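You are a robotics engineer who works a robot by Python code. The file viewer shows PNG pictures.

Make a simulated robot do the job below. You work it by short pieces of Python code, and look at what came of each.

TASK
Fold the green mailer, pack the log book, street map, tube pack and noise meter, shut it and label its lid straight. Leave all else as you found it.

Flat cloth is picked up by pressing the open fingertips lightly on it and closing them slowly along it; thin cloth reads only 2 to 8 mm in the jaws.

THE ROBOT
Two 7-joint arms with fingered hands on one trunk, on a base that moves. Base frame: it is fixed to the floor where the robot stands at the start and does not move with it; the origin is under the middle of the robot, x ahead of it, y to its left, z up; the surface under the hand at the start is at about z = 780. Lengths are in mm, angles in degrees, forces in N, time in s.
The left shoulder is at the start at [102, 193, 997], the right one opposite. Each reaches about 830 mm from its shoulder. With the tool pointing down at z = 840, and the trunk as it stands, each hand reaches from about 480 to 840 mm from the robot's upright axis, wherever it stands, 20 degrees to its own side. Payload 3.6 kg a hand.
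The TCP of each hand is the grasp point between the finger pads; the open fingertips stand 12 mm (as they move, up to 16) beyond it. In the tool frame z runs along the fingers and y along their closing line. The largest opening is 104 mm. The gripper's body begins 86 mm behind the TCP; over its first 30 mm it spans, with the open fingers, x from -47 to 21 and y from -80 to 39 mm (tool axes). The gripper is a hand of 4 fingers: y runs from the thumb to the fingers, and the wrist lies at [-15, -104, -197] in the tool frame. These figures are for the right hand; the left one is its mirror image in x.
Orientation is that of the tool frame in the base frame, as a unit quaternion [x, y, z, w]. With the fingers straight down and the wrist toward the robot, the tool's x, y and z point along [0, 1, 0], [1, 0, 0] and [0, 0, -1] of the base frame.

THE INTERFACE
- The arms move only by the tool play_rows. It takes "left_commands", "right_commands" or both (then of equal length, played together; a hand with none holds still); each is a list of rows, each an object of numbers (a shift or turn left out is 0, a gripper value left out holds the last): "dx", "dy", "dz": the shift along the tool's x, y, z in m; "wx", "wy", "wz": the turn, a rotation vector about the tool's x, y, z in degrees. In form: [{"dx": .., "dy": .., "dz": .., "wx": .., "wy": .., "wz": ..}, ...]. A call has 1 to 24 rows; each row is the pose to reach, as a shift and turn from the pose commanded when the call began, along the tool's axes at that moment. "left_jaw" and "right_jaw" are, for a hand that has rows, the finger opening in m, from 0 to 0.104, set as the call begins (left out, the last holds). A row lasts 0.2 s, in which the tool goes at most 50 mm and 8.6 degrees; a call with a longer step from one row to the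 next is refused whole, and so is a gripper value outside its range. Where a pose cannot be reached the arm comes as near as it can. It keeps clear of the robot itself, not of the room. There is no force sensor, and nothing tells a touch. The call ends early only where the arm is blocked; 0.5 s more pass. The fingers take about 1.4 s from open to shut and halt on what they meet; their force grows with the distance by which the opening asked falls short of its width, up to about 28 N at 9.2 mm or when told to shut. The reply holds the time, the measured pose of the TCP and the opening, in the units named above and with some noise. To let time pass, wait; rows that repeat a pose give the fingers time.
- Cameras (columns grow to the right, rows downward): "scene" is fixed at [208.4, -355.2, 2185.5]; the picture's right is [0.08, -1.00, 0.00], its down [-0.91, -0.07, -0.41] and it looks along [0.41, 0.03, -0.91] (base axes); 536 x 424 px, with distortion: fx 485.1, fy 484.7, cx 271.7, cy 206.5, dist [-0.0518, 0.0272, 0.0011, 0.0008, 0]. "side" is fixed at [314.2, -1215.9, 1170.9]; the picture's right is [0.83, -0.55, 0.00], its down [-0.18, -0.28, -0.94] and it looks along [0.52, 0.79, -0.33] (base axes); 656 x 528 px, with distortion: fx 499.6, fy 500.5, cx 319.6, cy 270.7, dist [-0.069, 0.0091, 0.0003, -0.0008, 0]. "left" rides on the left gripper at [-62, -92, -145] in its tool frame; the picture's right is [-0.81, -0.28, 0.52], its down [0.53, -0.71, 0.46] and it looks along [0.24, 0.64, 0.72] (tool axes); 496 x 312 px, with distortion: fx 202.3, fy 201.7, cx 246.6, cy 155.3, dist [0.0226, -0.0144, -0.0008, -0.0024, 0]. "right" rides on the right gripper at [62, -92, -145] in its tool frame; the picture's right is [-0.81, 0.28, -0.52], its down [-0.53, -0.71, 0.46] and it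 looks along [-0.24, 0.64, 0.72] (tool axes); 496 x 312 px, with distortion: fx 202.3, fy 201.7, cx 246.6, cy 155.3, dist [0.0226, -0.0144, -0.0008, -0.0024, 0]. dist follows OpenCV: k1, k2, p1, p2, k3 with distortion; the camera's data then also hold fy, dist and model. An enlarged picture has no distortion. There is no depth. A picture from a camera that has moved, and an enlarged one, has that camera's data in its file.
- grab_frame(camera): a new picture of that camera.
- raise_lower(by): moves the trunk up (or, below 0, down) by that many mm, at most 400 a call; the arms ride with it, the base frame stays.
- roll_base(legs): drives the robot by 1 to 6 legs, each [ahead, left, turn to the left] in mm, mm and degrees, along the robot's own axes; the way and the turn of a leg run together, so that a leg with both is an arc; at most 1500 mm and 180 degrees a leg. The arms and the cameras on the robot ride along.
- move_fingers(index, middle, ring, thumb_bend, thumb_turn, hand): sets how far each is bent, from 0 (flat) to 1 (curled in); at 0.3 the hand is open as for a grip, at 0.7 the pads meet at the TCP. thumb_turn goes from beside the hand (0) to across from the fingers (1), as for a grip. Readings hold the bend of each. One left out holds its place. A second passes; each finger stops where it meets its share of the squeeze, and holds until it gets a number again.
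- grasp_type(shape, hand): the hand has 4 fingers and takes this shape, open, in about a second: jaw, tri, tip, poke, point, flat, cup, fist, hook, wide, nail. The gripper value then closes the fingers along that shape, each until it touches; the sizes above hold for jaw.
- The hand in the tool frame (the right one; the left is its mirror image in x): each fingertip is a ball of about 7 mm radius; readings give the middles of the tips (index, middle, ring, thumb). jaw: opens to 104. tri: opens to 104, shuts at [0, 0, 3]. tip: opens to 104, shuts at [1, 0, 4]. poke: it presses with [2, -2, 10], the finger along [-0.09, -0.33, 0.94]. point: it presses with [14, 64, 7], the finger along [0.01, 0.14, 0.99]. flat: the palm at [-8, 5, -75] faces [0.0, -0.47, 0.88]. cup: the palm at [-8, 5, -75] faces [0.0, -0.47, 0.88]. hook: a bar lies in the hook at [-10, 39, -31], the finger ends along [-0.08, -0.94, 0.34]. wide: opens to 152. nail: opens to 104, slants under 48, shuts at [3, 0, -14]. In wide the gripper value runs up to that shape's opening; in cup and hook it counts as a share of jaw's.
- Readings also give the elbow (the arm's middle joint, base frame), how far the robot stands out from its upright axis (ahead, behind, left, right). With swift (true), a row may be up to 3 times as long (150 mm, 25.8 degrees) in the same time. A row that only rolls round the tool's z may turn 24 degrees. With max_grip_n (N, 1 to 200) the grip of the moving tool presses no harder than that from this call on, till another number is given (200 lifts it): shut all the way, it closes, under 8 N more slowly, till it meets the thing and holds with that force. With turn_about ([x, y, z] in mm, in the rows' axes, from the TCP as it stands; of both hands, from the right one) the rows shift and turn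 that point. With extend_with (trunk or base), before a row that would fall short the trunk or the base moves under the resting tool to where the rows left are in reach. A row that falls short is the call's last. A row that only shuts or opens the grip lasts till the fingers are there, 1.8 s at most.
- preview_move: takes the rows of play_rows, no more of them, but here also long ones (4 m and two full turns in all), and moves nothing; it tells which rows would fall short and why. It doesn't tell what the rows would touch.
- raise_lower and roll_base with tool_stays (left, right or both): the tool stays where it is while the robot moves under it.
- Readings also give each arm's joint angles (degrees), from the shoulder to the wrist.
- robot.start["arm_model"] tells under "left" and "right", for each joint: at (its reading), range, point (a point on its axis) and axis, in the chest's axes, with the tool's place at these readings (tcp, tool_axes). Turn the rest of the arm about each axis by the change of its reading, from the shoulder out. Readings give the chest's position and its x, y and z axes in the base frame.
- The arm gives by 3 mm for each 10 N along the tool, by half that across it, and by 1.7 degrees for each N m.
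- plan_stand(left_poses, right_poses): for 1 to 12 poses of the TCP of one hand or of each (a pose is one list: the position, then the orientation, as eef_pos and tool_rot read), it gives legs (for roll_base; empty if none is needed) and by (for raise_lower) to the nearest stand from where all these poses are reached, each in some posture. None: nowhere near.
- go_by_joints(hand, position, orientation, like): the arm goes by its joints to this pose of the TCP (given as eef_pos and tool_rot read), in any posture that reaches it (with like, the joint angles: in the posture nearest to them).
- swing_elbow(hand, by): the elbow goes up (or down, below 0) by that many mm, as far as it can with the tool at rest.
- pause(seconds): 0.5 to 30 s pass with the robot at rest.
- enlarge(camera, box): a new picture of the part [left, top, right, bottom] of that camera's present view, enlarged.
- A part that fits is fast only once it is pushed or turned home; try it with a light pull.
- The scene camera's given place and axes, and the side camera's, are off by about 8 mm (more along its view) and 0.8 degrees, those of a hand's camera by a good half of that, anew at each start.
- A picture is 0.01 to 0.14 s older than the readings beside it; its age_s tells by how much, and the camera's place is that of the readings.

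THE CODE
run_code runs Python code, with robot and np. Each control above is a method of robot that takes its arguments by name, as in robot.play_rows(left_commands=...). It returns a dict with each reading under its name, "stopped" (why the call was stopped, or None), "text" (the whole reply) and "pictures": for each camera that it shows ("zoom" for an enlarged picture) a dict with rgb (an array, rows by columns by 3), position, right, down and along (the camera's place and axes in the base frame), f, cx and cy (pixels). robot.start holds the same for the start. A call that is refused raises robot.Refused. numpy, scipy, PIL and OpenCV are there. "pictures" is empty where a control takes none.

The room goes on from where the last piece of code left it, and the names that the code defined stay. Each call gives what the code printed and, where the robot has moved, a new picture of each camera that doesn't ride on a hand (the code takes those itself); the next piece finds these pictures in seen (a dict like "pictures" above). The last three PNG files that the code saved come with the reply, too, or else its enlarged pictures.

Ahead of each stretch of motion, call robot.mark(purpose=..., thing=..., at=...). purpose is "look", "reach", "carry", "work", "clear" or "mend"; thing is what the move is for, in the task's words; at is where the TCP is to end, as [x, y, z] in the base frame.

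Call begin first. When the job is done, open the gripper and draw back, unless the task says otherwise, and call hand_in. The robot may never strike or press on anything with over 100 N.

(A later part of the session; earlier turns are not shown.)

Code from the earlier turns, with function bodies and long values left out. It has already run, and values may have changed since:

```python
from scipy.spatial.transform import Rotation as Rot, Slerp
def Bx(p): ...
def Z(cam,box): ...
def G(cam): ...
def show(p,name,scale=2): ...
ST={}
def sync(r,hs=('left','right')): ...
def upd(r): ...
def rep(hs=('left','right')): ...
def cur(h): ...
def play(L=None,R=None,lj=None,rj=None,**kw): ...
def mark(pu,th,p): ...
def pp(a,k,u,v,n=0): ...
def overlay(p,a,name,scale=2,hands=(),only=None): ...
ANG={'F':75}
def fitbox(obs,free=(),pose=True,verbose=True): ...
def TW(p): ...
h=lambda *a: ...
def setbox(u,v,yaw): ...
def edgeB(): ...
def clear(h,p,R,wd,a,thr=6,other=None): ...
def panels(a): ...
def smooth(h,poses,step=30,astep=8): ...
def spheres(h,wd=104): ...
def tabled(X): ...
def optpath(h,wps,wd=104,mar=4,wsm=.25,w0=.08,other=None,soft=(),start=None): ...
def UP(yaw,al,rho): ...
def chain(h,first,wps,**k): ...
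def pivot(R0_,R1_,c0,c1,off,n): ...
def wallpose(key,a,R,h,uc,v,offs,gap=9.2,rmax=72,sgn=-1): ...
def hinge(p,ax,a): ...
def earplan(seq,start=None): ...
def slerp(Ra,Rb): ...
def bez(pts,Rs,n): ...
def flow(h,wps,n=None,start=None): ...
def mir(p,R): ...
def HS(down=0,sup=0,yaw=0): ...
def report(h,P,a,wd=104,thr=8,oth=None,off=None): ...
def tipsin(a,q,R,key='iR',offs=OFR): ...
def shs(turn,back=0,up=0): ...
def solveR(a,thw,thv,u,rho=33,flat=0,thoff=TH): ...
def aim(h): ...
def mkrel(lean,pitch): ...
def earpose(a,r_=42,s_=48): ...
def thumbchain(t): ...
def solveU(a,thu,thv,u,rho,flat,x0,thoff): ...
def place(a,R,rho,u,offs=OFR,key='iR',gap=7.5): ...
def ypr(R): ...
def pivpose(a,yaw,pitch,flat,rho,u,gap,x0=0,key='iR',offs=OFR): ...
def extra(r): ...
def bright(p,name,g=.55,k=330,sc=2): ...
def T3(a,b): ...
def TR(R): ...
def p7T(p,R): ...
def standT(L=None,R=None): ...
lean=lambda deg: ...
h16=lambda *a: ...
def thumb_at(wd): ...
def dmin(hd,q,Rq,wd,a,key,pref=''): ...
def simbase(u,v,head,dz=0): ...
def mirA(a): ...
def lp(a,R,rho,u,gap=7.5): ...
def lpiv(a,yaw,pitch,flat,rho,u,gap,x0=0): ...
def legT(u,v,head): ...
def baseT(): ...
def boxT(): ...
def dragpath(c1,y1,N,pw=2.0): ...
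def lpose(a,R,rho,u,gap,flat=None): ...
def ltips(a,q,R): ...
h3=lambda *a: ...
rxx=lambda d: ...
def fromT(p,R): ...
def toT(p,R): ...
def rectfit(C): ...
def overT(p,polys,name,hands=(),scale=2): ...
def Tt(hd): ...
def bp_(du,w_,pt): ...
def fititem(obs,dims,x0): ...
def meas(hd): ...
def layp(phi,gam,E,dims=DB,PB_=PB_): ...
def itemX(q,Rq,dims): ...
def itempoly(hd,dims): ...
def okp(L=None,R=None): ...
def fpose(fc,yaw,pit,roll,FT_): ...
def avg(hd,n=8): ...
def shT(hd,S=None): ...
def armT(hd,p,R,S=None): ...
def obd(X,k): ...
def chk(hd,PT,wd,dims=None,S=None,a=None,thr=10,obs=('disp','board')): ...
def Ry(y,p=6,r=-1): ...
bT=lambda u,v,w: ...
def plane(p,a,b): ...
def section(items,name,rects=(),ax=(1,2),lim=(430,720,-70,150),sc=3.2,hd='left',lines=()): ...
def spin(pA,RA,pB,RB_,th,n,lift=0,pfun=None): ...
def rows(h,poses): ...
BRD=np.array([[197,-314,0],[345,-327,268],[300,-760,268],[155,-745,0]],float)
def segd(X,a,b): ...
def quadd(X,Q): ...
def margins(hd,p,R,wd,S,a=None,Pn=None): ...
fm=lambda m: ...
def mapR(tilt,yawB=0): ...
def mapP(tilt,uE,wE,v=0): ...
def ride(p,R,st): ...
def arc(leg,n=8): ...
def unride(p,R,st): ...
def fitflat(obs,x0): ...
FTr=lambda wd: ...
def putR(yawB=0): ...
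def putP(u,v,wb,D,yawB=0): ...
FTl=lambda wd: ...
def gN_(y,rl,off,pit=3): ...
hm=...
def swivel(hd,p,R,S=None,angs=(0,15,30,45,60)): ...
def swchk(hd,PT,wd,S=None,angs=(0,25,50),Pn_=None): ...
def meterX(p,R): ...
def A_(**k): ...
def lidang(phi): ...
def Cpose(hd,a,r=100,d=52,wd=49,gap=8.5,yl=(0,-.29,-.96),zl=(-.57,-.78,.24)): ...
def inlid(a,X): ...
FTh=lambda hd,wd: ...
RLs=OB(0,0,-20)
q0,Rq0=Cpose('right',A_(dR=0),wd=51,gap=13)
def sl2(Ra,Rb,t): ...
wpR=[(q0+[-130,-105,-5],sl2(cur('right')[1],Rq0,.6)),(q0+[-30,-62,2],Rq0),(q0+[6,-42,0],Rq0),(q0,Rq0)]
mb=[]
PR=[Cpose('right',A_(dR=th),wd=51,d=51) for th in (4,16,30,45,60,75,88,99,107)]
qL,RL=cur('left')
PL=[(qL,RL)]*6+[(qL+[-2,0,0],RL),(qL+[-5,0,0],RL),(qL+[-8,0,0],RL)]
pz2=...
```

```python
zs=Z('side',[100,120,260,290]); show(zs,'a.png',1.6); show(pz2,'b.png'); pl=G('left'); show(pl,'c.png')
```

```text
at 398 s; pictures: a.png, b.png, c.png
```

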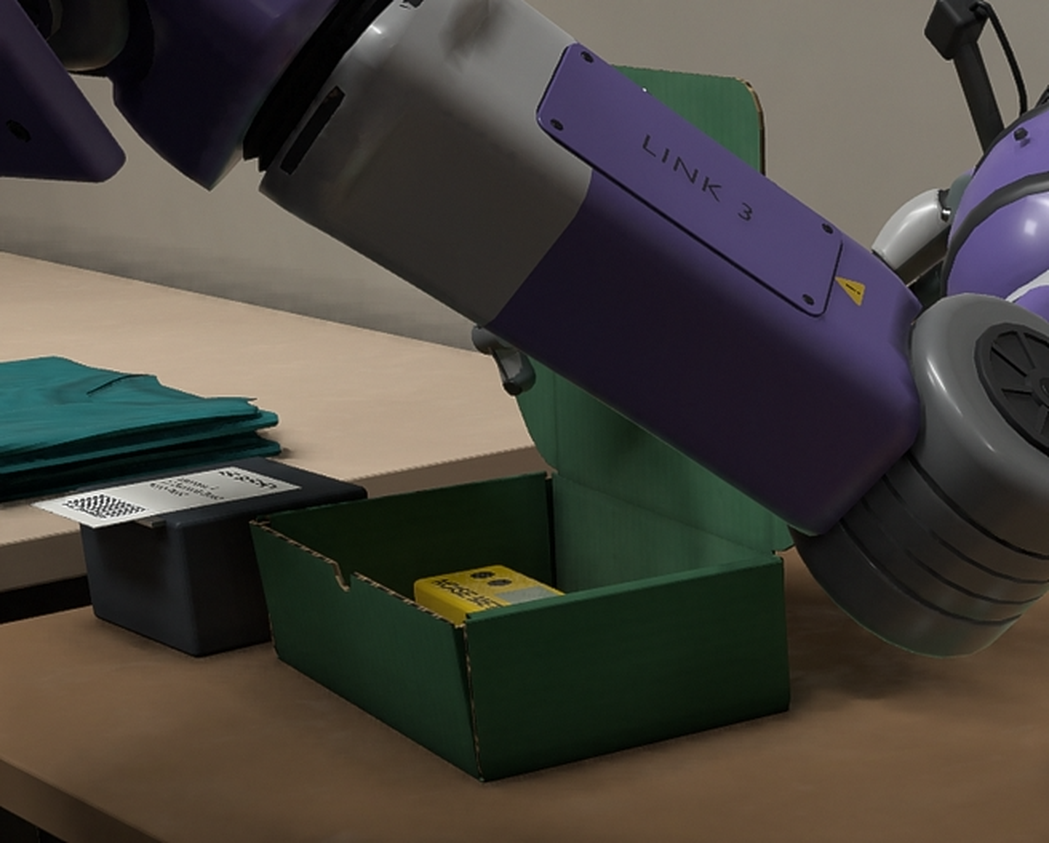

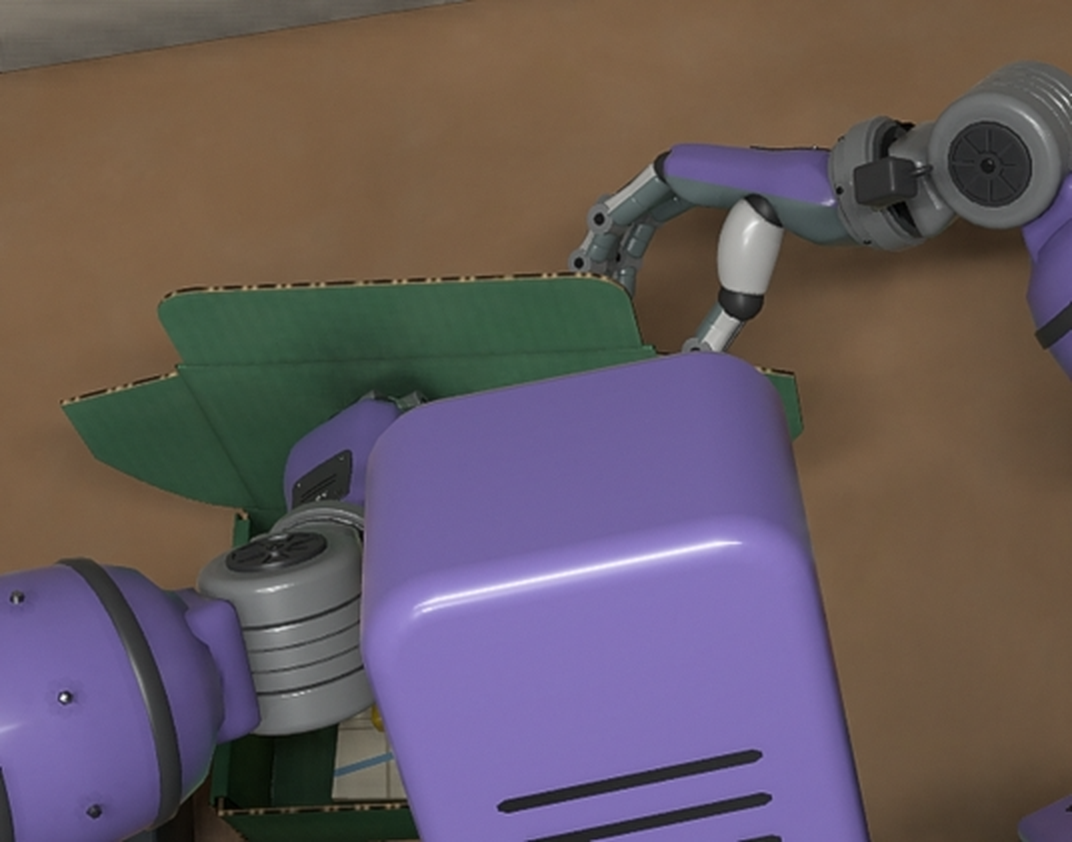

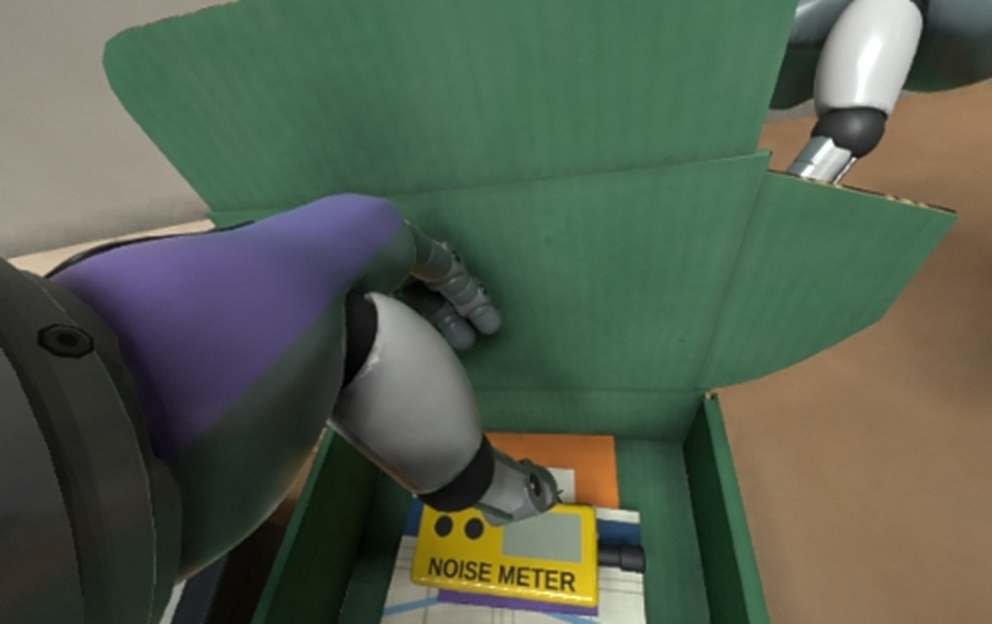

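```python
ANG.setdefault('dR',0); ANG.setdefault('dL',0); ANG.setdefault('tuck',0)
obs=[(zs,h16(482,781),'oR',-80.5,-126.5,-1.5),(zs,h16(790,709),'oR',80.5,-126.5,-1.5),(zs,h16(783,558),'oR',80.5,-201.5,-1.5),(zs,h16(277,657),'F',-79,123.3,-1.5),(zs,h16(249,521),'F',-155,123.3,-1.5),
(pz2,h(62,404),'dL',279,180,0),(pz2,h(178,366),'lid',309,115,0),(pz2,h(653,347),'lid',309,-115,0),(pz2,h(795,374),'dR',279,-180,0),(pz2,h(95,457),'dL',222,180,0),
(pl,h(957,213),'dR',279,-180,0),(pl,h(879,321),'dR',222,-180,0),(pl,h(771,151),'lid',309,-115,0),(pl,h(210,214),'lid',309,115,0)]
setbox(140,215,-6); fitbox(obs,free=('lid','dR','dL')); rep()
overlay(zs,ANG,'a.png',scale=1.6); overlay(pz2,ANG,'b.png',hands=('right','left'))
print('shoulders',Bx(TW(shT('left')[0])),Bx(TW(shT('right')[0])),'disp',Bx(TW([[5,402,75],[120,402,75],[42,385,75],[165,385,75]])))
```

```text
box in table frame [128.2 214.9   0. ] yaw -8.08 {'F': 85.9, 'tilt': 0.0, 'B': 88.4, 'lid': -2.8, 'oL': 90.0, 'eBL': 90.0, 'rx': 0.0, 'ry': 0.0, 'dz': 0.0, 'eBR': 90.0, 'oR': 90.0, 'eFR': 92.0, 'eFL': 90.0, 'iR': 180.0, 'sR': 90.0, 'iL': 180.0, 'sL': 90.0, 'dR': 1.1, 'dL': 1.6, 'tuck': 0.0} res mm [ 0.6  2.   1.4  1.5  0.4  3.3  0.8  0.9 -0.  -0.5  1.5 -0.5  1.3 -1.1  2.1 -0.6  0.8  0.2  2.6  0.9 -3.3  2.8 -2.1  1.4 -1.8  3.2  1.3  2.3]
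left tcp [ 35.2 -15.6 166.7] err [-0.3  0.1  1.7] rot err [ 0.2  0.  -0.1] w 66.7 jaw q [ 135.   34. -119.  123.   46.  -53.  115.] el [-248.  233.  459.]
   tips [[74.4, -5.7, 165.1], [69.4, 9.4, 159.7], [61.3, 23.4, 157.1], [-2.0, -33.5, 164.2]]
right tcp [127.6 -96.2 180.4] err [0.3 0.4 0.8] rot err [0.1 0.  0.1] w 53.8 wide q [ 61.  38. -22.  93.  90. -66.  24.] el [ -45. -470.  197.]
   tips [[147.4, -70.0, 181.3], [153.7, -77.0, 167.0], [162.6, -87.2, 155.2], [99.1, -115.9, 180.0]]
t 398.0 base [293.6, -292.9, 31.0] chest [-363.3 -198.5  402.4]
shoulders [-426.   -15.6  393.1] [-268.4 -367.   393. ] disp [[-148.3  168.    75. ]
 [ -34.4  184.1   75. ]
 [-109.3  156.3   75. ]
 [  12.5  173.6   75. ]]
at 398 s; pictures: a.png, b.png
```

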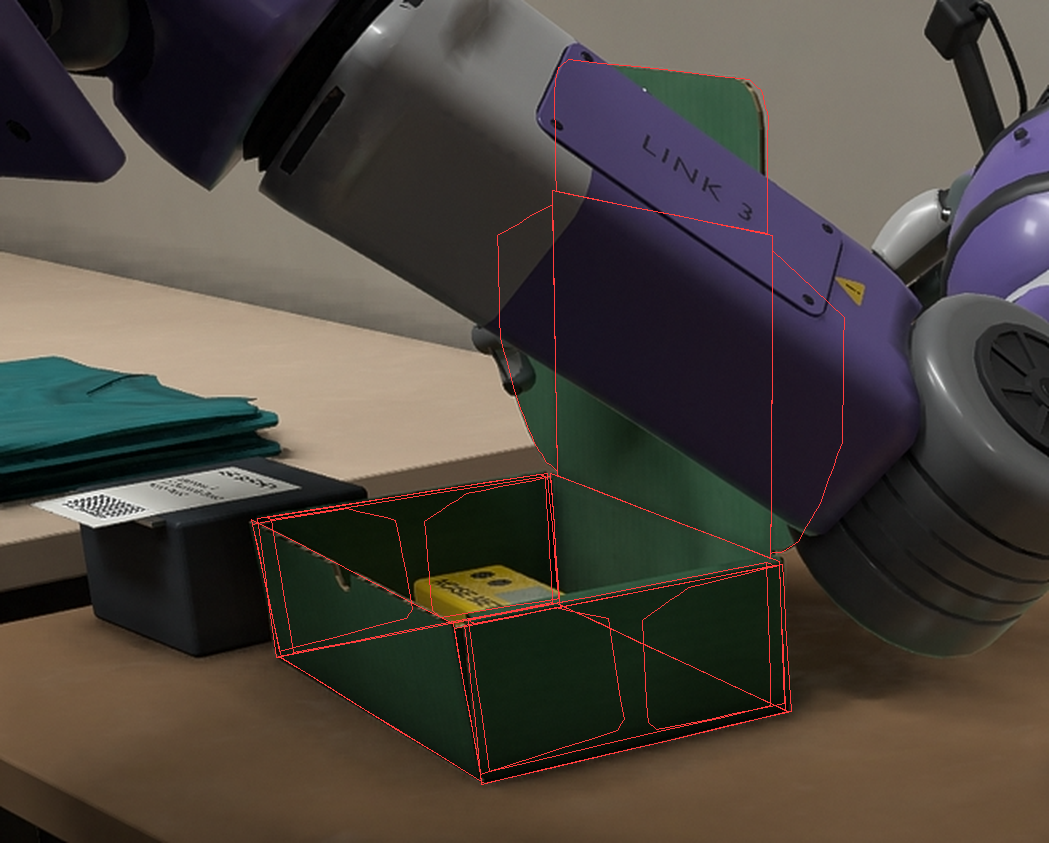

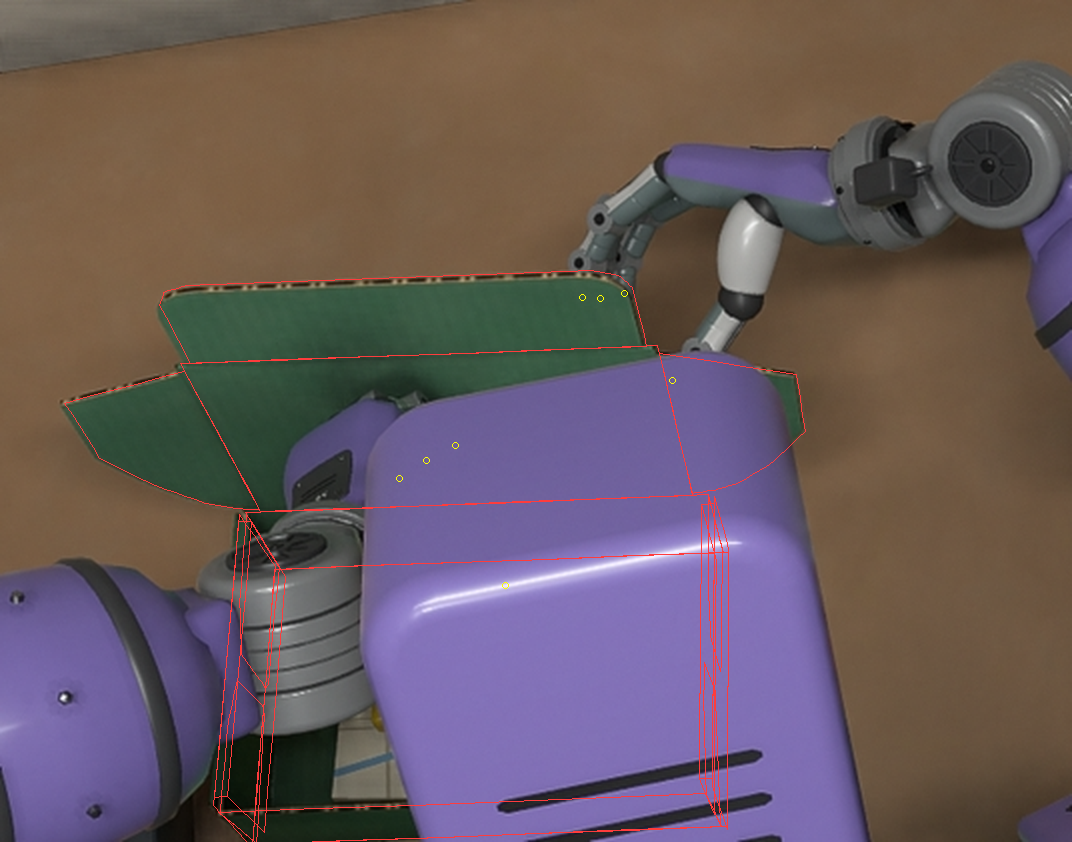

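```python
from scipy.optimize import brentq
def Vrot(a,gam,beta):
    T=panels(a)['lid'][0][:3,:3]; g_,b_=np.radians([gam,beta]); z=np.array([-np.cos(b_),0,-np.sin(b_)]); f=np.array([-np.sin(b_),0,np.cos(b_)])
    y=np.array([0,-np.cos(g_),0])+f*np.sin(g_); return Rot.from_matrix(T@np.c_[np.cross(y,z),y,z])
def Vpose(hd,a,gam,wd=56,beta=14,r=111,d=49,gap=None,dr=0):
    th=a['dL' if hd=='left' else 'dR']; aa=dict(a); aa['dL']=th; R=Vrot(a,gam,beta)
    gap=8+4.5*np.cos(np.radians(min(th,90))) if gap is None else gap
    p=pp(aa,'dL',154.5+r+dr,115+d,-gap)-R.apply(FTl(wd)[3]); return (p,R) if hd=='left' else mir(p,R)
def fing_n(a,gam,wd=56,**k):
    q,Rq=Vpose('left',a,gam,wd,**k); s,nm=spheres('left',wd); X=inlid(a,q+Rq.apply(s[:,:3])); m=np.array([n_[:2] in('ix','md','rg') for n_ in nm]); return (X[m,2]-s[m,3]).min()-1.5
GAM={}
S6=tuple(bT(-505,0,0)[:2])+(boxT()[1],); SS=simbase(*S6); print(S6)
for th in (0,10,20,30,45,60,75,85,95):
    a=A_(dL=th,dR=th); GAM[th]=brentq(lambda g_:fing_n(a,g_)-1.0,-45,70); q,Rq=Vpose('left',a,GAM[th])
    print(th,round(GAM[th]),q.round(),inlid(a,q+Rq.apply(FTl(56))).round().tolist(),clear('left',q,Rq,56,a,8),fm(margins('left',*toT(q,Rq),56,SS,a=a)))
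for phi in (93,75,60,48,38):
    a=A_(dL=95,dR=95,lid=lidang(phi)); q,Rq=Vpose('left',a,-5,wd=0); print(phi,q.round(),clear('left',q,Rq,3,a,12),fm(margins('left',*toT(q,Rq),3,SS,a=a)))
```

```text
(np.float64(-371.75749563324007), np.float64(285.80901302749965), np.float64(-8.075626584440792))
0 39 [ 79. 136. 186.] [[98.0, 112.0, 35.0], [101.0, 102.0, 22.0], [108.0, 91.0, 11.0], [111.0, 164.0, -12.0]] lid/rg0:1 tuck/palm:-4 dL/th1:-2 D 554 q6 109 box -4 board 625 tab 248 disp 172
10 32 [ 74. 135. 187.] [[100.0, 108.0, 37.0], [103.0, 99.0, 23.0], [110.0, 90.0, 11.0], [111.0, 165.0, -4.0]] lid/rg0:1 tuck/palm:-1 dL/th1:-2 D 540 q6 106 box -1 board 626 tab 238 disp 163
20 25 [ 69. 133. 189.] [[102.0, 103.0, 39.0], [105.0, 96.0, 24.0], [112.0, 89.0, 11.0], [111.0, 165.0, 5.0]] lid/rg0:1 tuck/palm:2 dL/th1:-2 D 525 q6 102 box 2 board 627 tab 228 disp 156
30 18 [ 64. 129. 190.] [[104.0, 98.0, 40.0], [107.0, 92.0, 25.0], [114.0, 87.0, 11.0], [111.0, 163.0, 14.0]] lid/rg0:1 tuck/palm:6 dL/th1:-2 D 509 q6 99 box 6 board 627 tab 219 disp 150
45 8 [ 57. 122. 192.] [[106.0, 88.0, 42.0], [110.0, 85.0, 25.0], [118.0, 83.0, 11.0], [111.0, 158.0, 27.0]] lid/rg0:1 dL/th1:-2 D 486 q6 93 box 10 board 625 tab 207 disp 142
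60 0 [ 52. 113. 194.] [[109.0, 77.0, 42.0], [112.0, 77.0, 26.0], [120.0, 77.0, 11.0], [111.0, 148.0, 37.0]] lid/rg0:1 dL/th1:-2 D 466 q6 89 box 12 board 622 tab 198 disp 136
75 -7 [ 48. 101. 195.] [[111.0, 65.0, 42.0], [114.0, 67.0, 26.0], [122.0, 69.0, 11.0], [111.0, 137.0, 45.0]] lid/rg0:1 tuck/rg1:7 dL/th1:-2 D 450 q6 86 box 14 board 615 tab 191 disp 130
85 -10 [ 47.  93. 195.] [[112.0, 57.0, 42.0], [115.0, 59.0, 25.0], [123.0, 62.0, 11.0], [111.0, 128.0, 48.0]] lid/rg0:1 tuck/rg1:7 dL/th1:-2 D 443 q6 85 box 15 board 608 tab 188 disp 127
95 -11 [ 46.  84. 196.] [[112.0, 48.0, 42.0], [115.0, 51.0, 25.0], [123.0, 54.0, 11.0], [111.0, 119.0, 50.0]] lid/rg0:1 tuck/rg1:6 dL/th1:-2 D 440 q6 84 box 16 board 601 tab 186 disp 124
93 [ 38. 111. 194.] dL/md0:-1 D 438 q6 86 box 23 board 627 tab 186 disp 131
75 [  4. 111. 175.] dL/md0:-1 D 348 q6 74 box 23 board 645 tab 139 disp 130
60 [-19. 111. 151.] dL/md0:-1 D 297 q6 59 box 23 board 657 tab 107 disp 110
48 [-32. 111. 129.] dL/md0:-1 D 283 q6 41 box 23 board 662 tab 96 disp 63
38 [-39. 111. 109.] dL/md0:-1 D 294 q6 23 box 23 board 661 tab 84 disp 30
at 398 s; pictures: none, as the robot has not moved
```

```python
BET=lambda th:np.interp(th,[0,60,95],[24,15,12])
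GAP=lambda th:8.5+17*np.tan(np.radians(BET(th)))*np.cos(np.radians(min(th,90)))
for th in GAM:
    a=A_(dL=th,dR=th); GAM[th]=brentq(lambda g_:fing_n(a,g_,beta=BET(th),gap=GAP(th))-1.5,-45,70); q,Rq=Vpose('left',a,GAM[th],beta=BET(th),gap=GAP(th))
    print(th,round(GAM[th]),q.round(),inlid(a,q+Rq.apply(FTl(56))).round().tolist(),clear('left',q,Rq,56,a,8),fm(margins('left',*toT(q,Rq),56,SS,a=a)))
Pn=panels(ANG)
Rw=Vrot(ANG,-5,22); WL=(np.array([5,165,250.]),Rw); WR=mir(np.array([15,190,255.]),Rw)
wl=fromT(*unride(*toT(*WL),S6)); wr_=fromT(*unride(*toT(*WR),S6)); print(wl[0],wr_[0])
qR,RR=cur('right'); qL,RL=cur('left')
PR=flow('right',[(qR+[10,-45,15],RR),(np.array([138,-205,235.]),sl2(RR,wr_[1],.4)),wr_],n=14)
PL=flow('left',[(qL+[-28,5,15],RL),(np.array([-20,70,225.]),sl2(RL,wl[1],.55)),wl],n=14)
print(len(PL),len(PR)); chk('right',[toT(*x) for x in PR],56,thr=15,obs=('disp',)); chk('left',[toT(*x) for x in PL],62,thr=15); okp(L=PL,R=PR)
for st in arc(legT(*S6),6): print(np.round(st),'R',hm('right',*ride(*toT(*wr_),st),56),'L',hm('left',*ride(*toT(*wl),st),56))
```

```text
0 44 [ 81. 138. 181.] [[89.0, 117.0, 32.0], [93.0, 105.0, 21.0], [101.0, 94.0, 12.0], [111.0, 164.0, -16.0]] lid/rg0:1 dL/th1:-3 D 525 q6 106 box 10 board 630 tab 229 disp 155
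10 36 [ 76. 137. 184.] [[93.0, 112.0, 35.0], [97.0, 101.0, 22.0], [106.0, 92.0, 12.0], [111.0, 166.0, -7.0]] lid/rg0:2 dL/th1:-3 D 515 q6 103 box 13 board 630 tab 223 disp 151
20 28 [ 70. 134. 186.] [[97.0, 106.0, 38.0], [101.0, 98.0, 24.0], [110.0, 90.0, 12.0], [111.0, 166.0, 3.0]] lid/rg0:2 dL/th1:-2 D 505 q6 99 box 13 board 630 tab 217 disp 147
30 20 [ 65. 131. 189.] [[101.0, 99.0, 40.0], [105.0, 93.0, 25.0], [114.0, 88.0, 12.0], [111.0, 164.0, 13.0]] lid/rg0:1 dL/th1:-2 D 493 q6 96 box 14 board 630 tab 211 disp 144
45 9 [ 58. 123. 192.] [[105.0, 89.0, 42.0], [110.0, 86.0, 26.0], [118.0, 84.0, 12.0], [111.0, 158.0, 26.0]] lid/rg0:1 dL/th1:-2 D 477 q6 92 box 15 board 627 tab 203 disp 139
60 0 [ 52. 113. 194.] [[109.0, 78.0, 43.0], [112.0, 78.0, 26.0], [121.0, 77.0, 12.0], [111.0, 149.0, 37.0]] lid/rg0:2 dL/th1:-2 D 463 q6 89 box 14 board 622 tab 197 disp 135
75 -6 [ 48. 102. 195.] [[111.0, 66.0, 43.0], [114.0, 67.0, 26.0], [122.0, 69.0, 11.0], [111.0, 137.0, 45.0]] lid/rg0:2 tuck/rg1:7 dL/th1:-2 D 452 q6 86 box 14 board 615 tab 192 disp 131
85 -9 [ 47.  93. 195.] [[111.0, 57.0, 42.0], [114.0, 59.0, 26.0], [122.0, 62.0, 11.0], [111.0, 128.0, 48.0]] lid/rg0:1 tuck/rg1:6 dL/th1:-1 D 448 q6 85 box 14 board 608 tab 190 disp 128
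95 -10 [ 46.  84. 195.] [[112.0, 48.0, 42.0], [114.0, 51.0, 26.0], [122.0, 54.0, 11.0], [111.0, 119.0, 50.0]] lid/rg0:2 tuck/rg1:6 dL/th1:-1 D 448 q6 85 box 13 board 600 tab 190 disp 126
[-16.6 138.4 250. ] [ 137.4 -181.7  255. ]
14 14
0 [244.  60. 193.] D455 q6 68 el [  12. -273.  212.] dR/th0:8
1 [242.  39. 203.] D455 q6 72 el [  12. -280.  219.] dR/th0:10
2 [240.  22. 212.] D455 q6 76 el [  14. -285.  227.] 
3 [238.   8. 221.] D455 q6 80 el [  17. -288.  235.] 
4 [237.  -2. 228.] D454 q6 82 el [  21. -290.  242.] 
5 [236.  -7. 234.] D452 q6 84 el [  26. -290.  248.] 
6 [236.  -7. 238.] D450 q6 86 el [  31. -288.  253.] 
7 [236.  -7. 242.] D446 q6 87 el [  35. -286.  258.] 
8 [236.  -6. 245.] D442 q6 88 el [  39. -284.  262.] 
9 [236.  -5. 248.] D436 q6 89 el [  43. -282.  265.] 
10 [237.  -2. 251.] D430 q6 90 el [  46. -279.  268.] 
11 [237.   2. 253.] D423 q6 90 el [  49. -277.  270.] 
12 [238.   8. 255.] D416 q6 90 el [  52. -273.  271.] 
13 [239.  16. 255.] D408 q6 90 el [  55. -268.  271.] 
0 [133. 204. 181.] D308 q6 94 el [-135.  431.  183.] 
1 [127. 214. 191.] D302 q6 92 el [-140.  443.  190.] 
2 [122. 224. 198.] D300 q6 91 el [-147.  455.  196.] 
3 [119. 236. 205.] D300 q6 88 el [-154.  466.  203.] 
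4 [117. 249. 210.] D303 q6 86 el [-161.  476.  209.] 
5 [117. 262. 215.] D309 q6 85 el [-167.  485.  215.] 
6 [117. 274. 220.] D316 q6 84 el [-171.  492.  221.] 
7 [118. 286. 225.] D326 q6 83 el [-174.  497.  227.] 
8 [120. 297. 229.] D336 q6 83 el [-175.  502.  233.] 
9 [121. 309. 234.] D346 q6 83 el [-175.  506.  239.] 
10 [123. 320. 239.] D357 q6 84 el [-174.  510.  246.] 
11 [126. 331. 243.] D369 q6 85 el [-173.  513.  252.] 
12 [128. 343. 246.] D381 q6 87 el [-171.  515.  258.] 
13 [131. 354. 250.] D393 q6 89 el [-168.  517.  265.] 
['every row is in reach']
[-314.   55.   16.] R (30, 265, 372) L (62, 653, 159)
[-330.   91.   12.] R (26, 278, 371) L (61, 656, 159)
[-344.  129.    8.] R (26, 294, 370) L (59, 659, 159)
[-355.  167.    4.] R (29, 312, 368) L (58, 661, 159)
[-363.  206.   -0.] R (36, 333, 366) L (57, 664, 159)
[-369.  246.   -4.] R (46, 345, 363) L (55, 665, 159)
[-372.  286.   -8.] R (57, 360, 359) L (54, 666, 159)
at 398 s; pictures: scene, side
```

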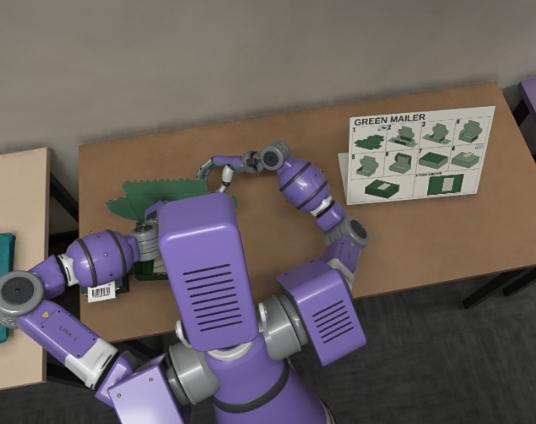

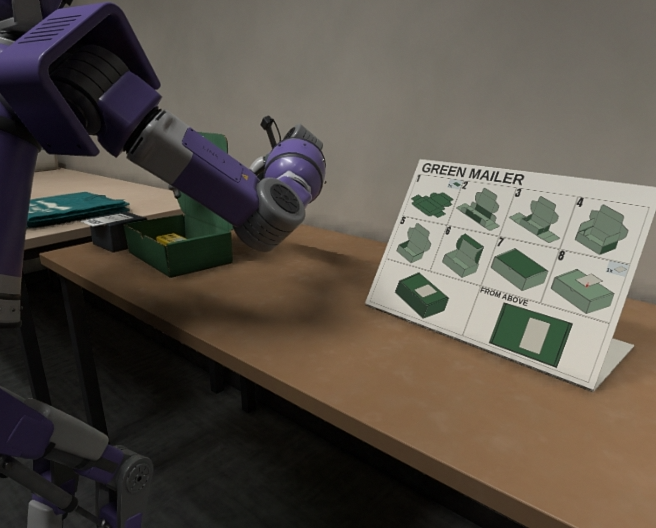

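```python
mark('mend','dust flaps',PR[-1][0]); r=play(L=PL,R=PR,lj=56,rj=56); extra(r)
if not r['stopped']:
    mark('mend','dust flaps',WR[0]); r=upd(robot.roll_base(legs=[legT(*S6)])); sync(ST); extra(r); print(baseT())
rep()
pr=G('right'); overlay(pr,ANG,'c.png',hands=('right',)); pl=G('left'); overlay(pl,ANG,'d.png',hands=('left',))
pz2=Z('scene',[90,130,270,300]); overlay(pz2,ANG,'e.png',hands=('right','left'))
```

```text
(array([-370.7,  278.7]), np.float64(-7.7))
left tcp [  3.5 163.9 251.9] err [0. 0. 0.] rot err [-0. -0.  0.] w 56.0 jaw q [ 139.   63. -107.  110.  116.  -49.  -52.] el [-273.  456.  444.]
   tips [[2.1, 128.6, 246.8], [17.6, 130.2, 253.0], [32.0, 131.9, 261.0], [1.0, 199.9, 247.6]]
right tcp [  18.  -189.3  256.9] err [0. 0. 0.] rot err [-0. -0.  0.] w 55.1 wide q [ 79.  46. -24. 106.  87. -90. -48.] el [-236. -411.  273.]
   tips [[15.9, -153.6, 252.5], [32.1, -155.5, 257.8], [46.8, -156.4, 266.6], [16.3, -225.7, 253.2]]
t 404.2 base [180.6, -91.6, 7.3] chest [-449.    -4.5  401.3]
at 404 s; pictures: scene, side, c.png, d.png, e.png
```

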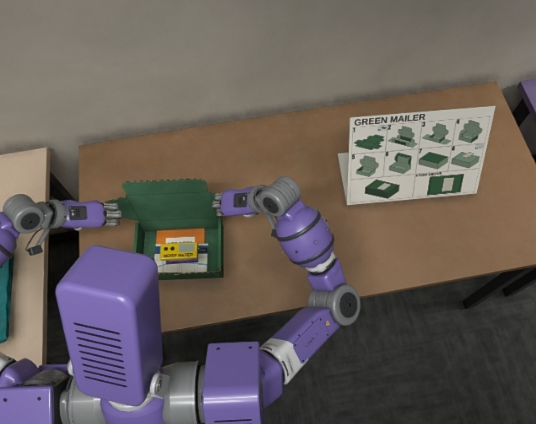

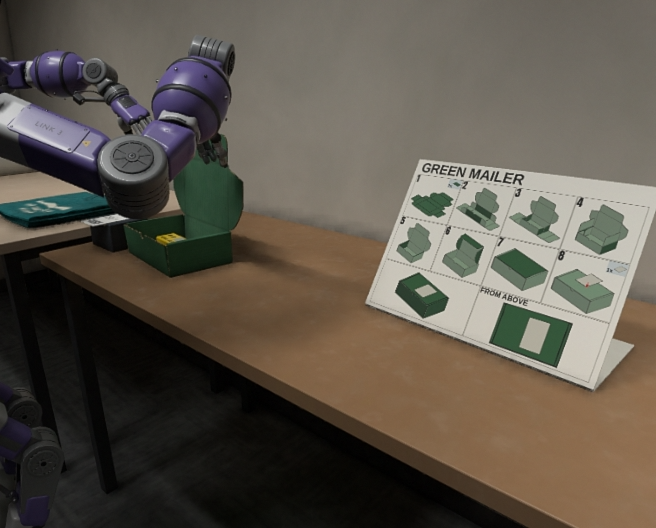

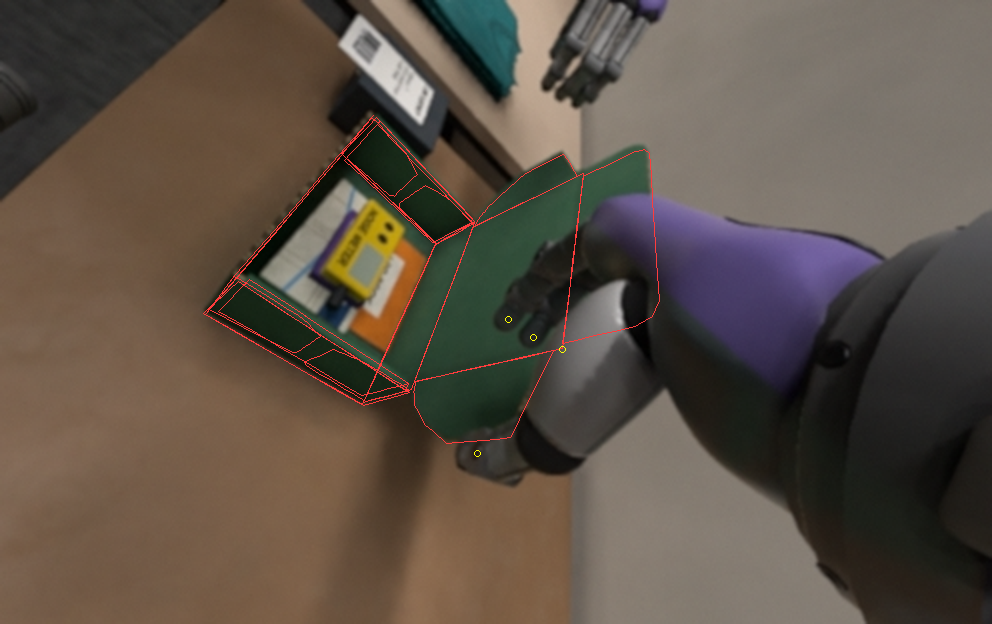

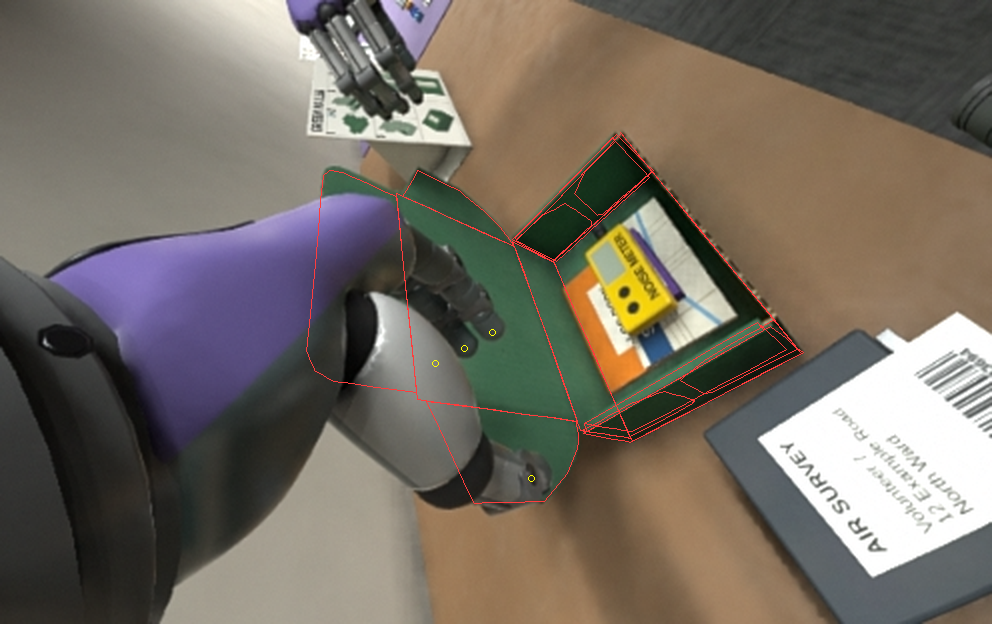

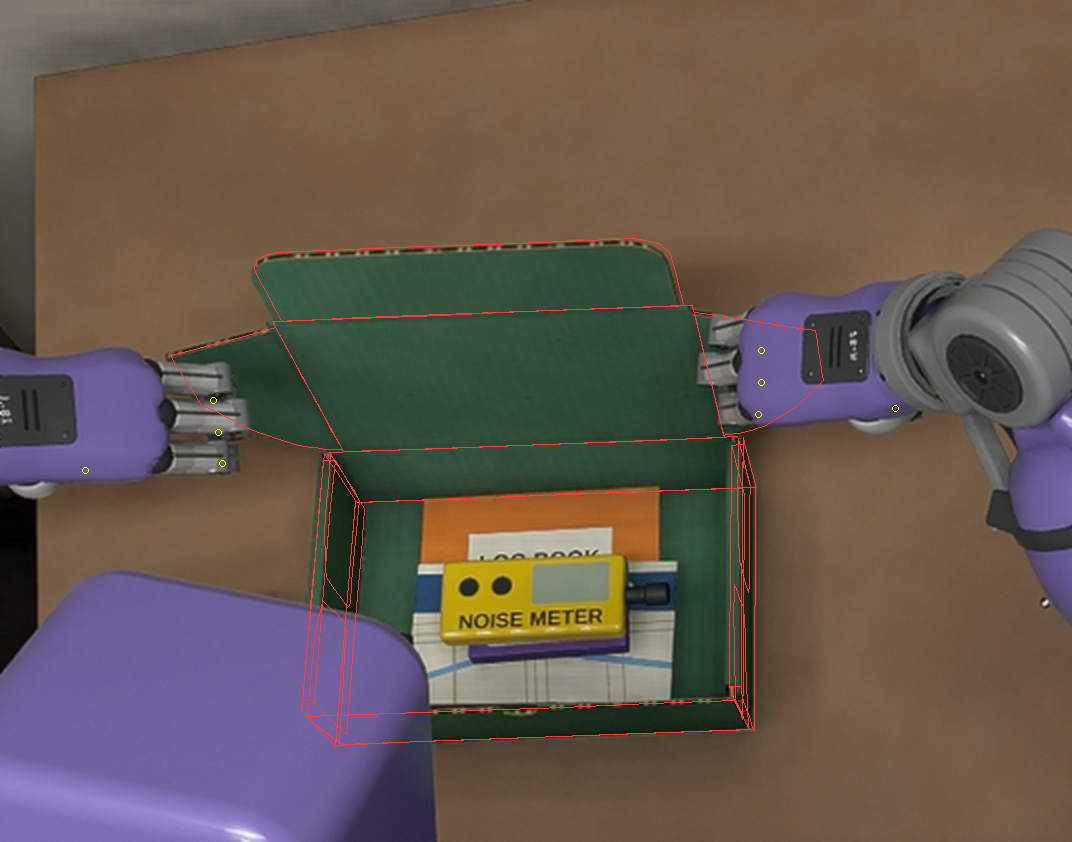

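```python
def Vp(hd,th,dr=0,dn=0,a0=None):
    a=dict(a0 or ANG); a.update(dL=th,dR=th); g_=np.interp(th,list(GAM),list(GAM.values())); q,Rq=Vpose(hd,a,g_,beta=BET(th),gap=GAP(th),dr=dr)
    return q+panels(a)['lid'][0][:3,2]*dn,Rq
PP={}
for hd,s in(('left',1),('right',-1)):
    qa,Ra=Vp(hd,0,dr=34,dn=0); qb,Rb=Vp(hd,0,dr=15,dn=-0.5)
    PP[hd]=flow(hd,[(qa+[-22,8*s,14],sl2(cur(hd)[1],Ra,.7)),(qa,Ra)],n=7)+[(qb,Rb),Vp(hd,1)]
    for i,x in enumerate(PP[hd]): print(hd,i,x[0].round(),clear(hd,*x,56,ANG,6))
PL=smooth('left',PP['left']+[Vp('left',t) for t in(10,20,30)],astep=8.5,step=45); PR=smooth('right',PP['right']+[Vp('right',t) for t in(10,20,30)],astep=8.5,step=45); print(len(PL),len(PR))
okp(L=PL,R=PR)
```

```text
left 0 [ 16. 160. 248.] 
left 1 [ 28. 157. 244.] 
left 2 [ 40. 153. 239.] 
left 3 [ 52. 150. 234.] 
left 4 [ 63. 146. 229.] 
left 5 [ 74. 142. 222.] 
left 6 [ 84. 138. 215.] lid/rg0:1
left 7 [ 83. 138. 196.] lid/rg0:1 dL/th0:5
left 8 [ 81. 138. 181.] lid/rg0:2 dL/th1:-3
right 0 [  26. -178.  252.] 
right 1 [  35. -167.  246.] 
right 2 [  44. -159.  241.] 
right 3 [  53. -151.  235.] 
right 4 [  63. -146.  228.] 
right 5 [  73. -141.  222.] 
right 6 [  84. -138.  215.] lid/rg0:1
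right 7 [  83. -138.  196.] lid/rg0:1 dR/th0:5
right 8 [  81. -138.  181.] lid/rg0:2 dR/th1:-3
12 12
['every row is in reach']
at 404 s; pictures: scene, side
```

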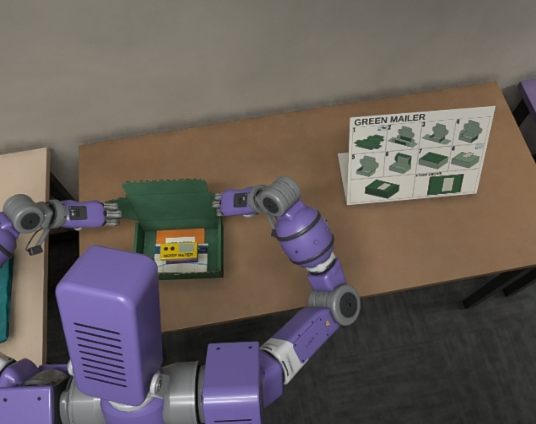

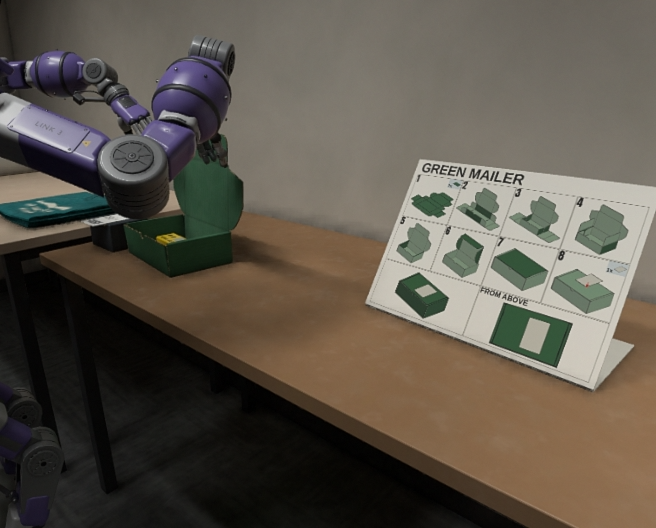

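```python
mark('work','dust flaps',PR[-1][0]); r=play(L=PL,R=PR); extra(r); rep()
a=A_(dL=30,dR=30)
pr=G('right'); overlay(pr,a,'c.png',hands=('right',)); pl=G('left'); overlay(pl,a,'d.png',hands=('left',))
pz2=Z('scene',[90,130,270,300]); overlay(pz2,a,'e.png',hands=('right','left'))
```

```text
left tcp [ 65.1 130.2 189. ] err [ 0.4 -0.6  0.4] rot err [ 0.3  0.1 -0.4] w 57.1 jaw q [ 127.   41. -104.   80.  128.  -64.  -86.] el [-181.  375.  422.]
   tips [[49.1, 99.5, 180.1], [63.9, 93.9, 185.3], [76.1, 87.6, 191.7], [79.6, 164.0, 190.6]]
right tcp [  61.7 -133.6  189.1] err [-2.9 -2.9  0.5] rot err [-0.2 -0.   0.3] w 58.6 wide q [ 91.  34. -45.  83.  90. -92. -74.] el [-177. -355.  289.]
   tips [[45.4, -102.6, 180.8], [61.0, -97.2, 185.2], [74.2, -90.7, 192.9], [76.1, -168.6, 189.8]]
t 407.1 base [180.5, -91.5, 7.3] chest [-448.7   -4.6  400.9]
at 408 s; pictures: scene, side, c.png, d.png, e.png
```

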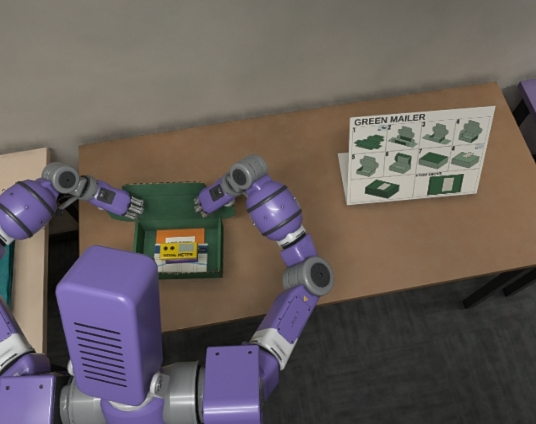

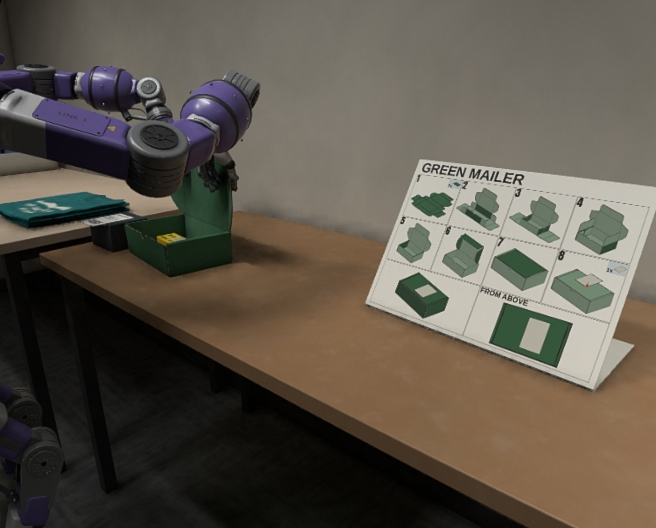

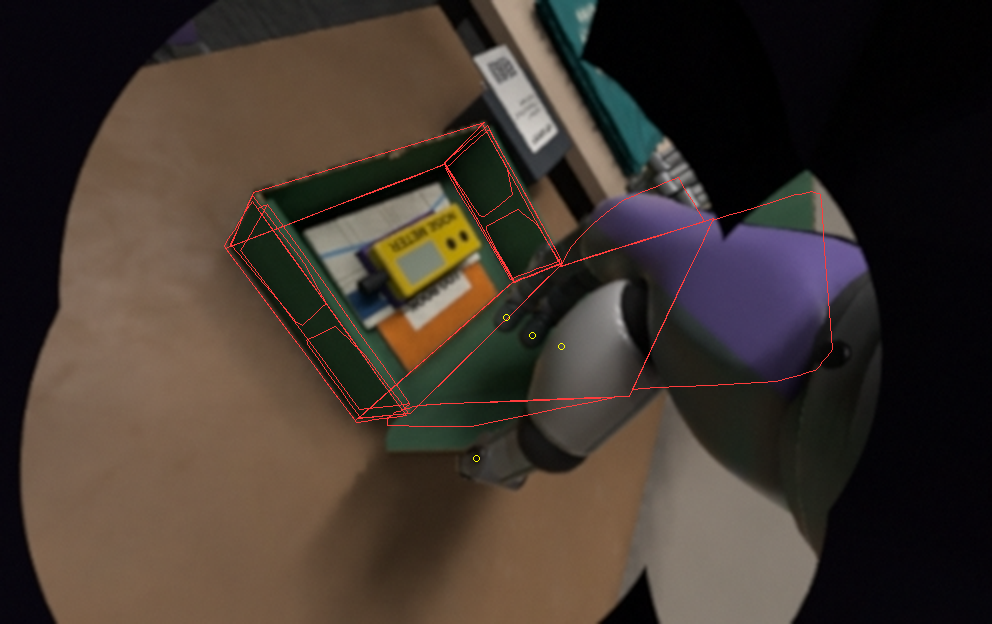

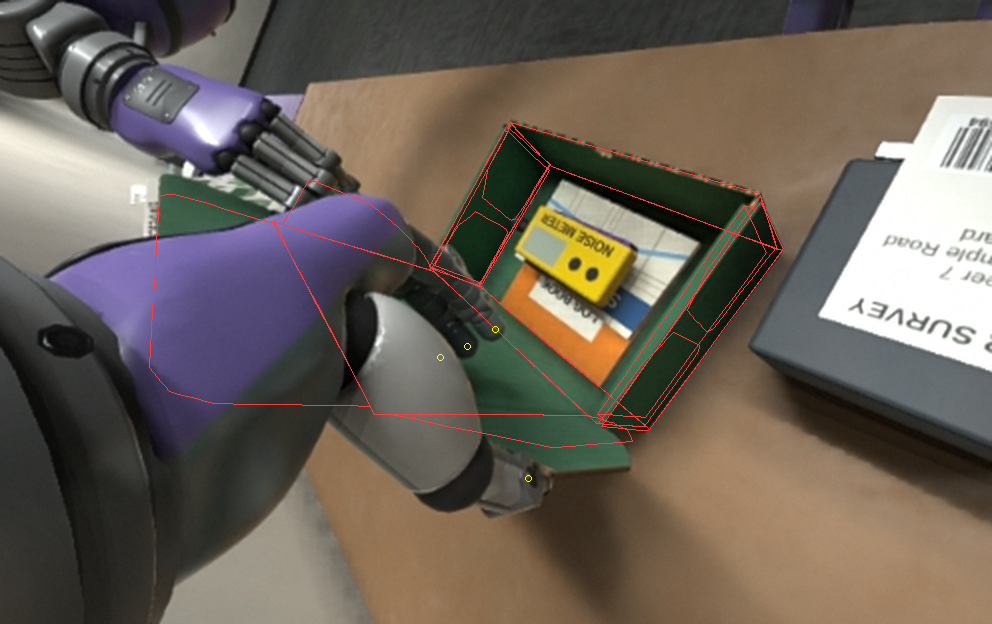

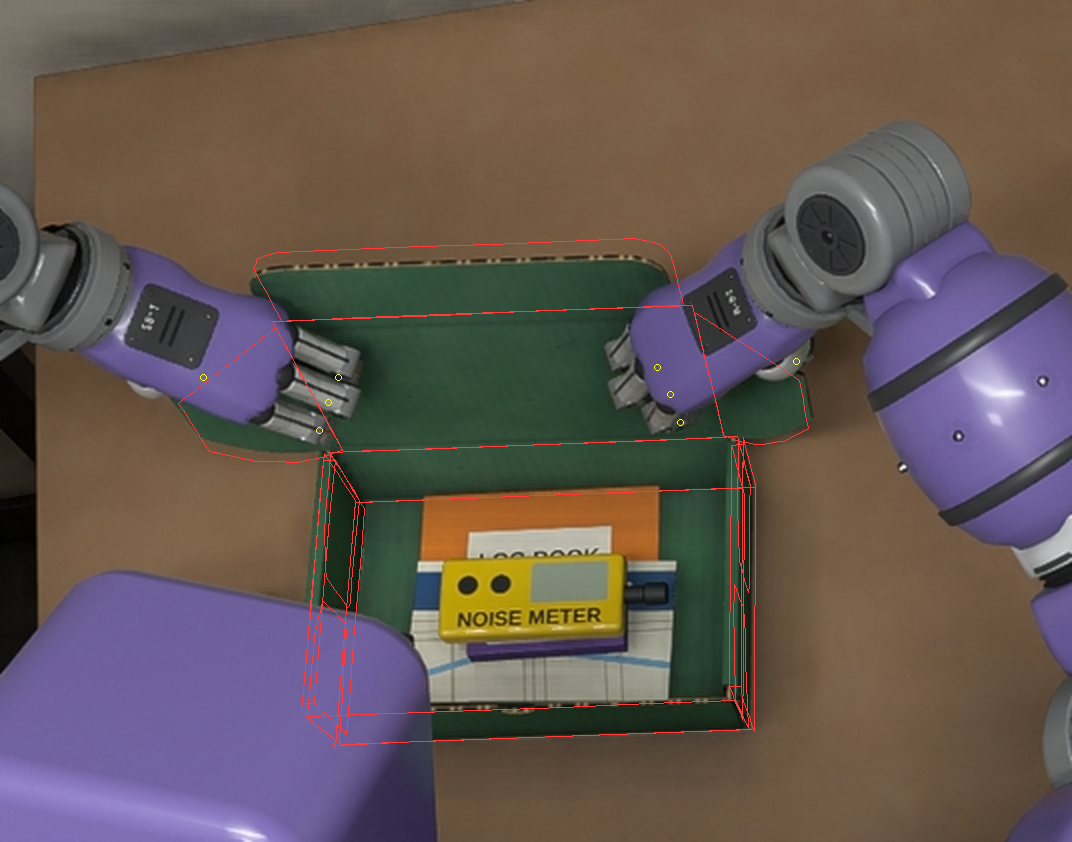

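```python
OFF={'left':np.array([0,0,0.]),'right':np.array([2.2,2.5,0])}
def ofs(hd,P): return [(q+OFF[hd],R) for q,R in P]
ths=(41,52,63,74,85,95)
PL=ofs('left',[Vp('left',t,dr=-1) for t in ths]); PR=ofs('right',[Vp('right',t,dr=-1) for t in ths])
PL=smooth('left',PL,astep=8.5); PR=smooth('right',PR,astep=8.5); print(len(PL),len(PR))
if okp(L=PL,R=PR):
    mark('work','dust flaps',PR[-1][0]); r=play(L=PL,R=PR); extra(r); rep()
    a=A_(dL=95,dR=95)
    pr=G('right'); overlay(pr,a,'c.png',hands=('right',)); pl=G('left'); overlay(pl,a,'d.png',hands=('left',))
    pz2=Z('scene',[90,130,270,300]); overlay(pz2,a,'e.png',hands=('right','left'))
```

```text
6 6
['every row is in reach']
left tcp [ 46.2  82.9 194.5] err [ 0.2 -1.3  0.1] rot err [-0.  -0.  -0.1] w 59.7 jaw q [ 133.   43. -112.   95.  120.  -43.  -44.] el [-192.  384.  446.]
   tips [[46.8, 47.5, 190.2], [63.5, 51.8, 192.4], [78.8, 53.8, 198.8], [41.0, 123.6, 190.5]]
right tcp [ 47.2 -82.4 194.1] err [-1.  -0.7 -0.3] rot err [ 0.2 -0.  -0.1] w 49.3 wide q [ 87.  35. -45.  95.  80. -80. -35.] el [-187. -356.  274.]
   tips [[47.4, -51.0, 190.1], [63.8, -54.4, 192.4], [77.4, -63.8, 198.8], [42.6, -119.9, 190.8]]
t 409.4 base [180.6, -91.4, 7.3] chest [-448.9   -4.5  401.7]
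at 410 s; pictures: scene, side, c.png, d.png, e.png
```

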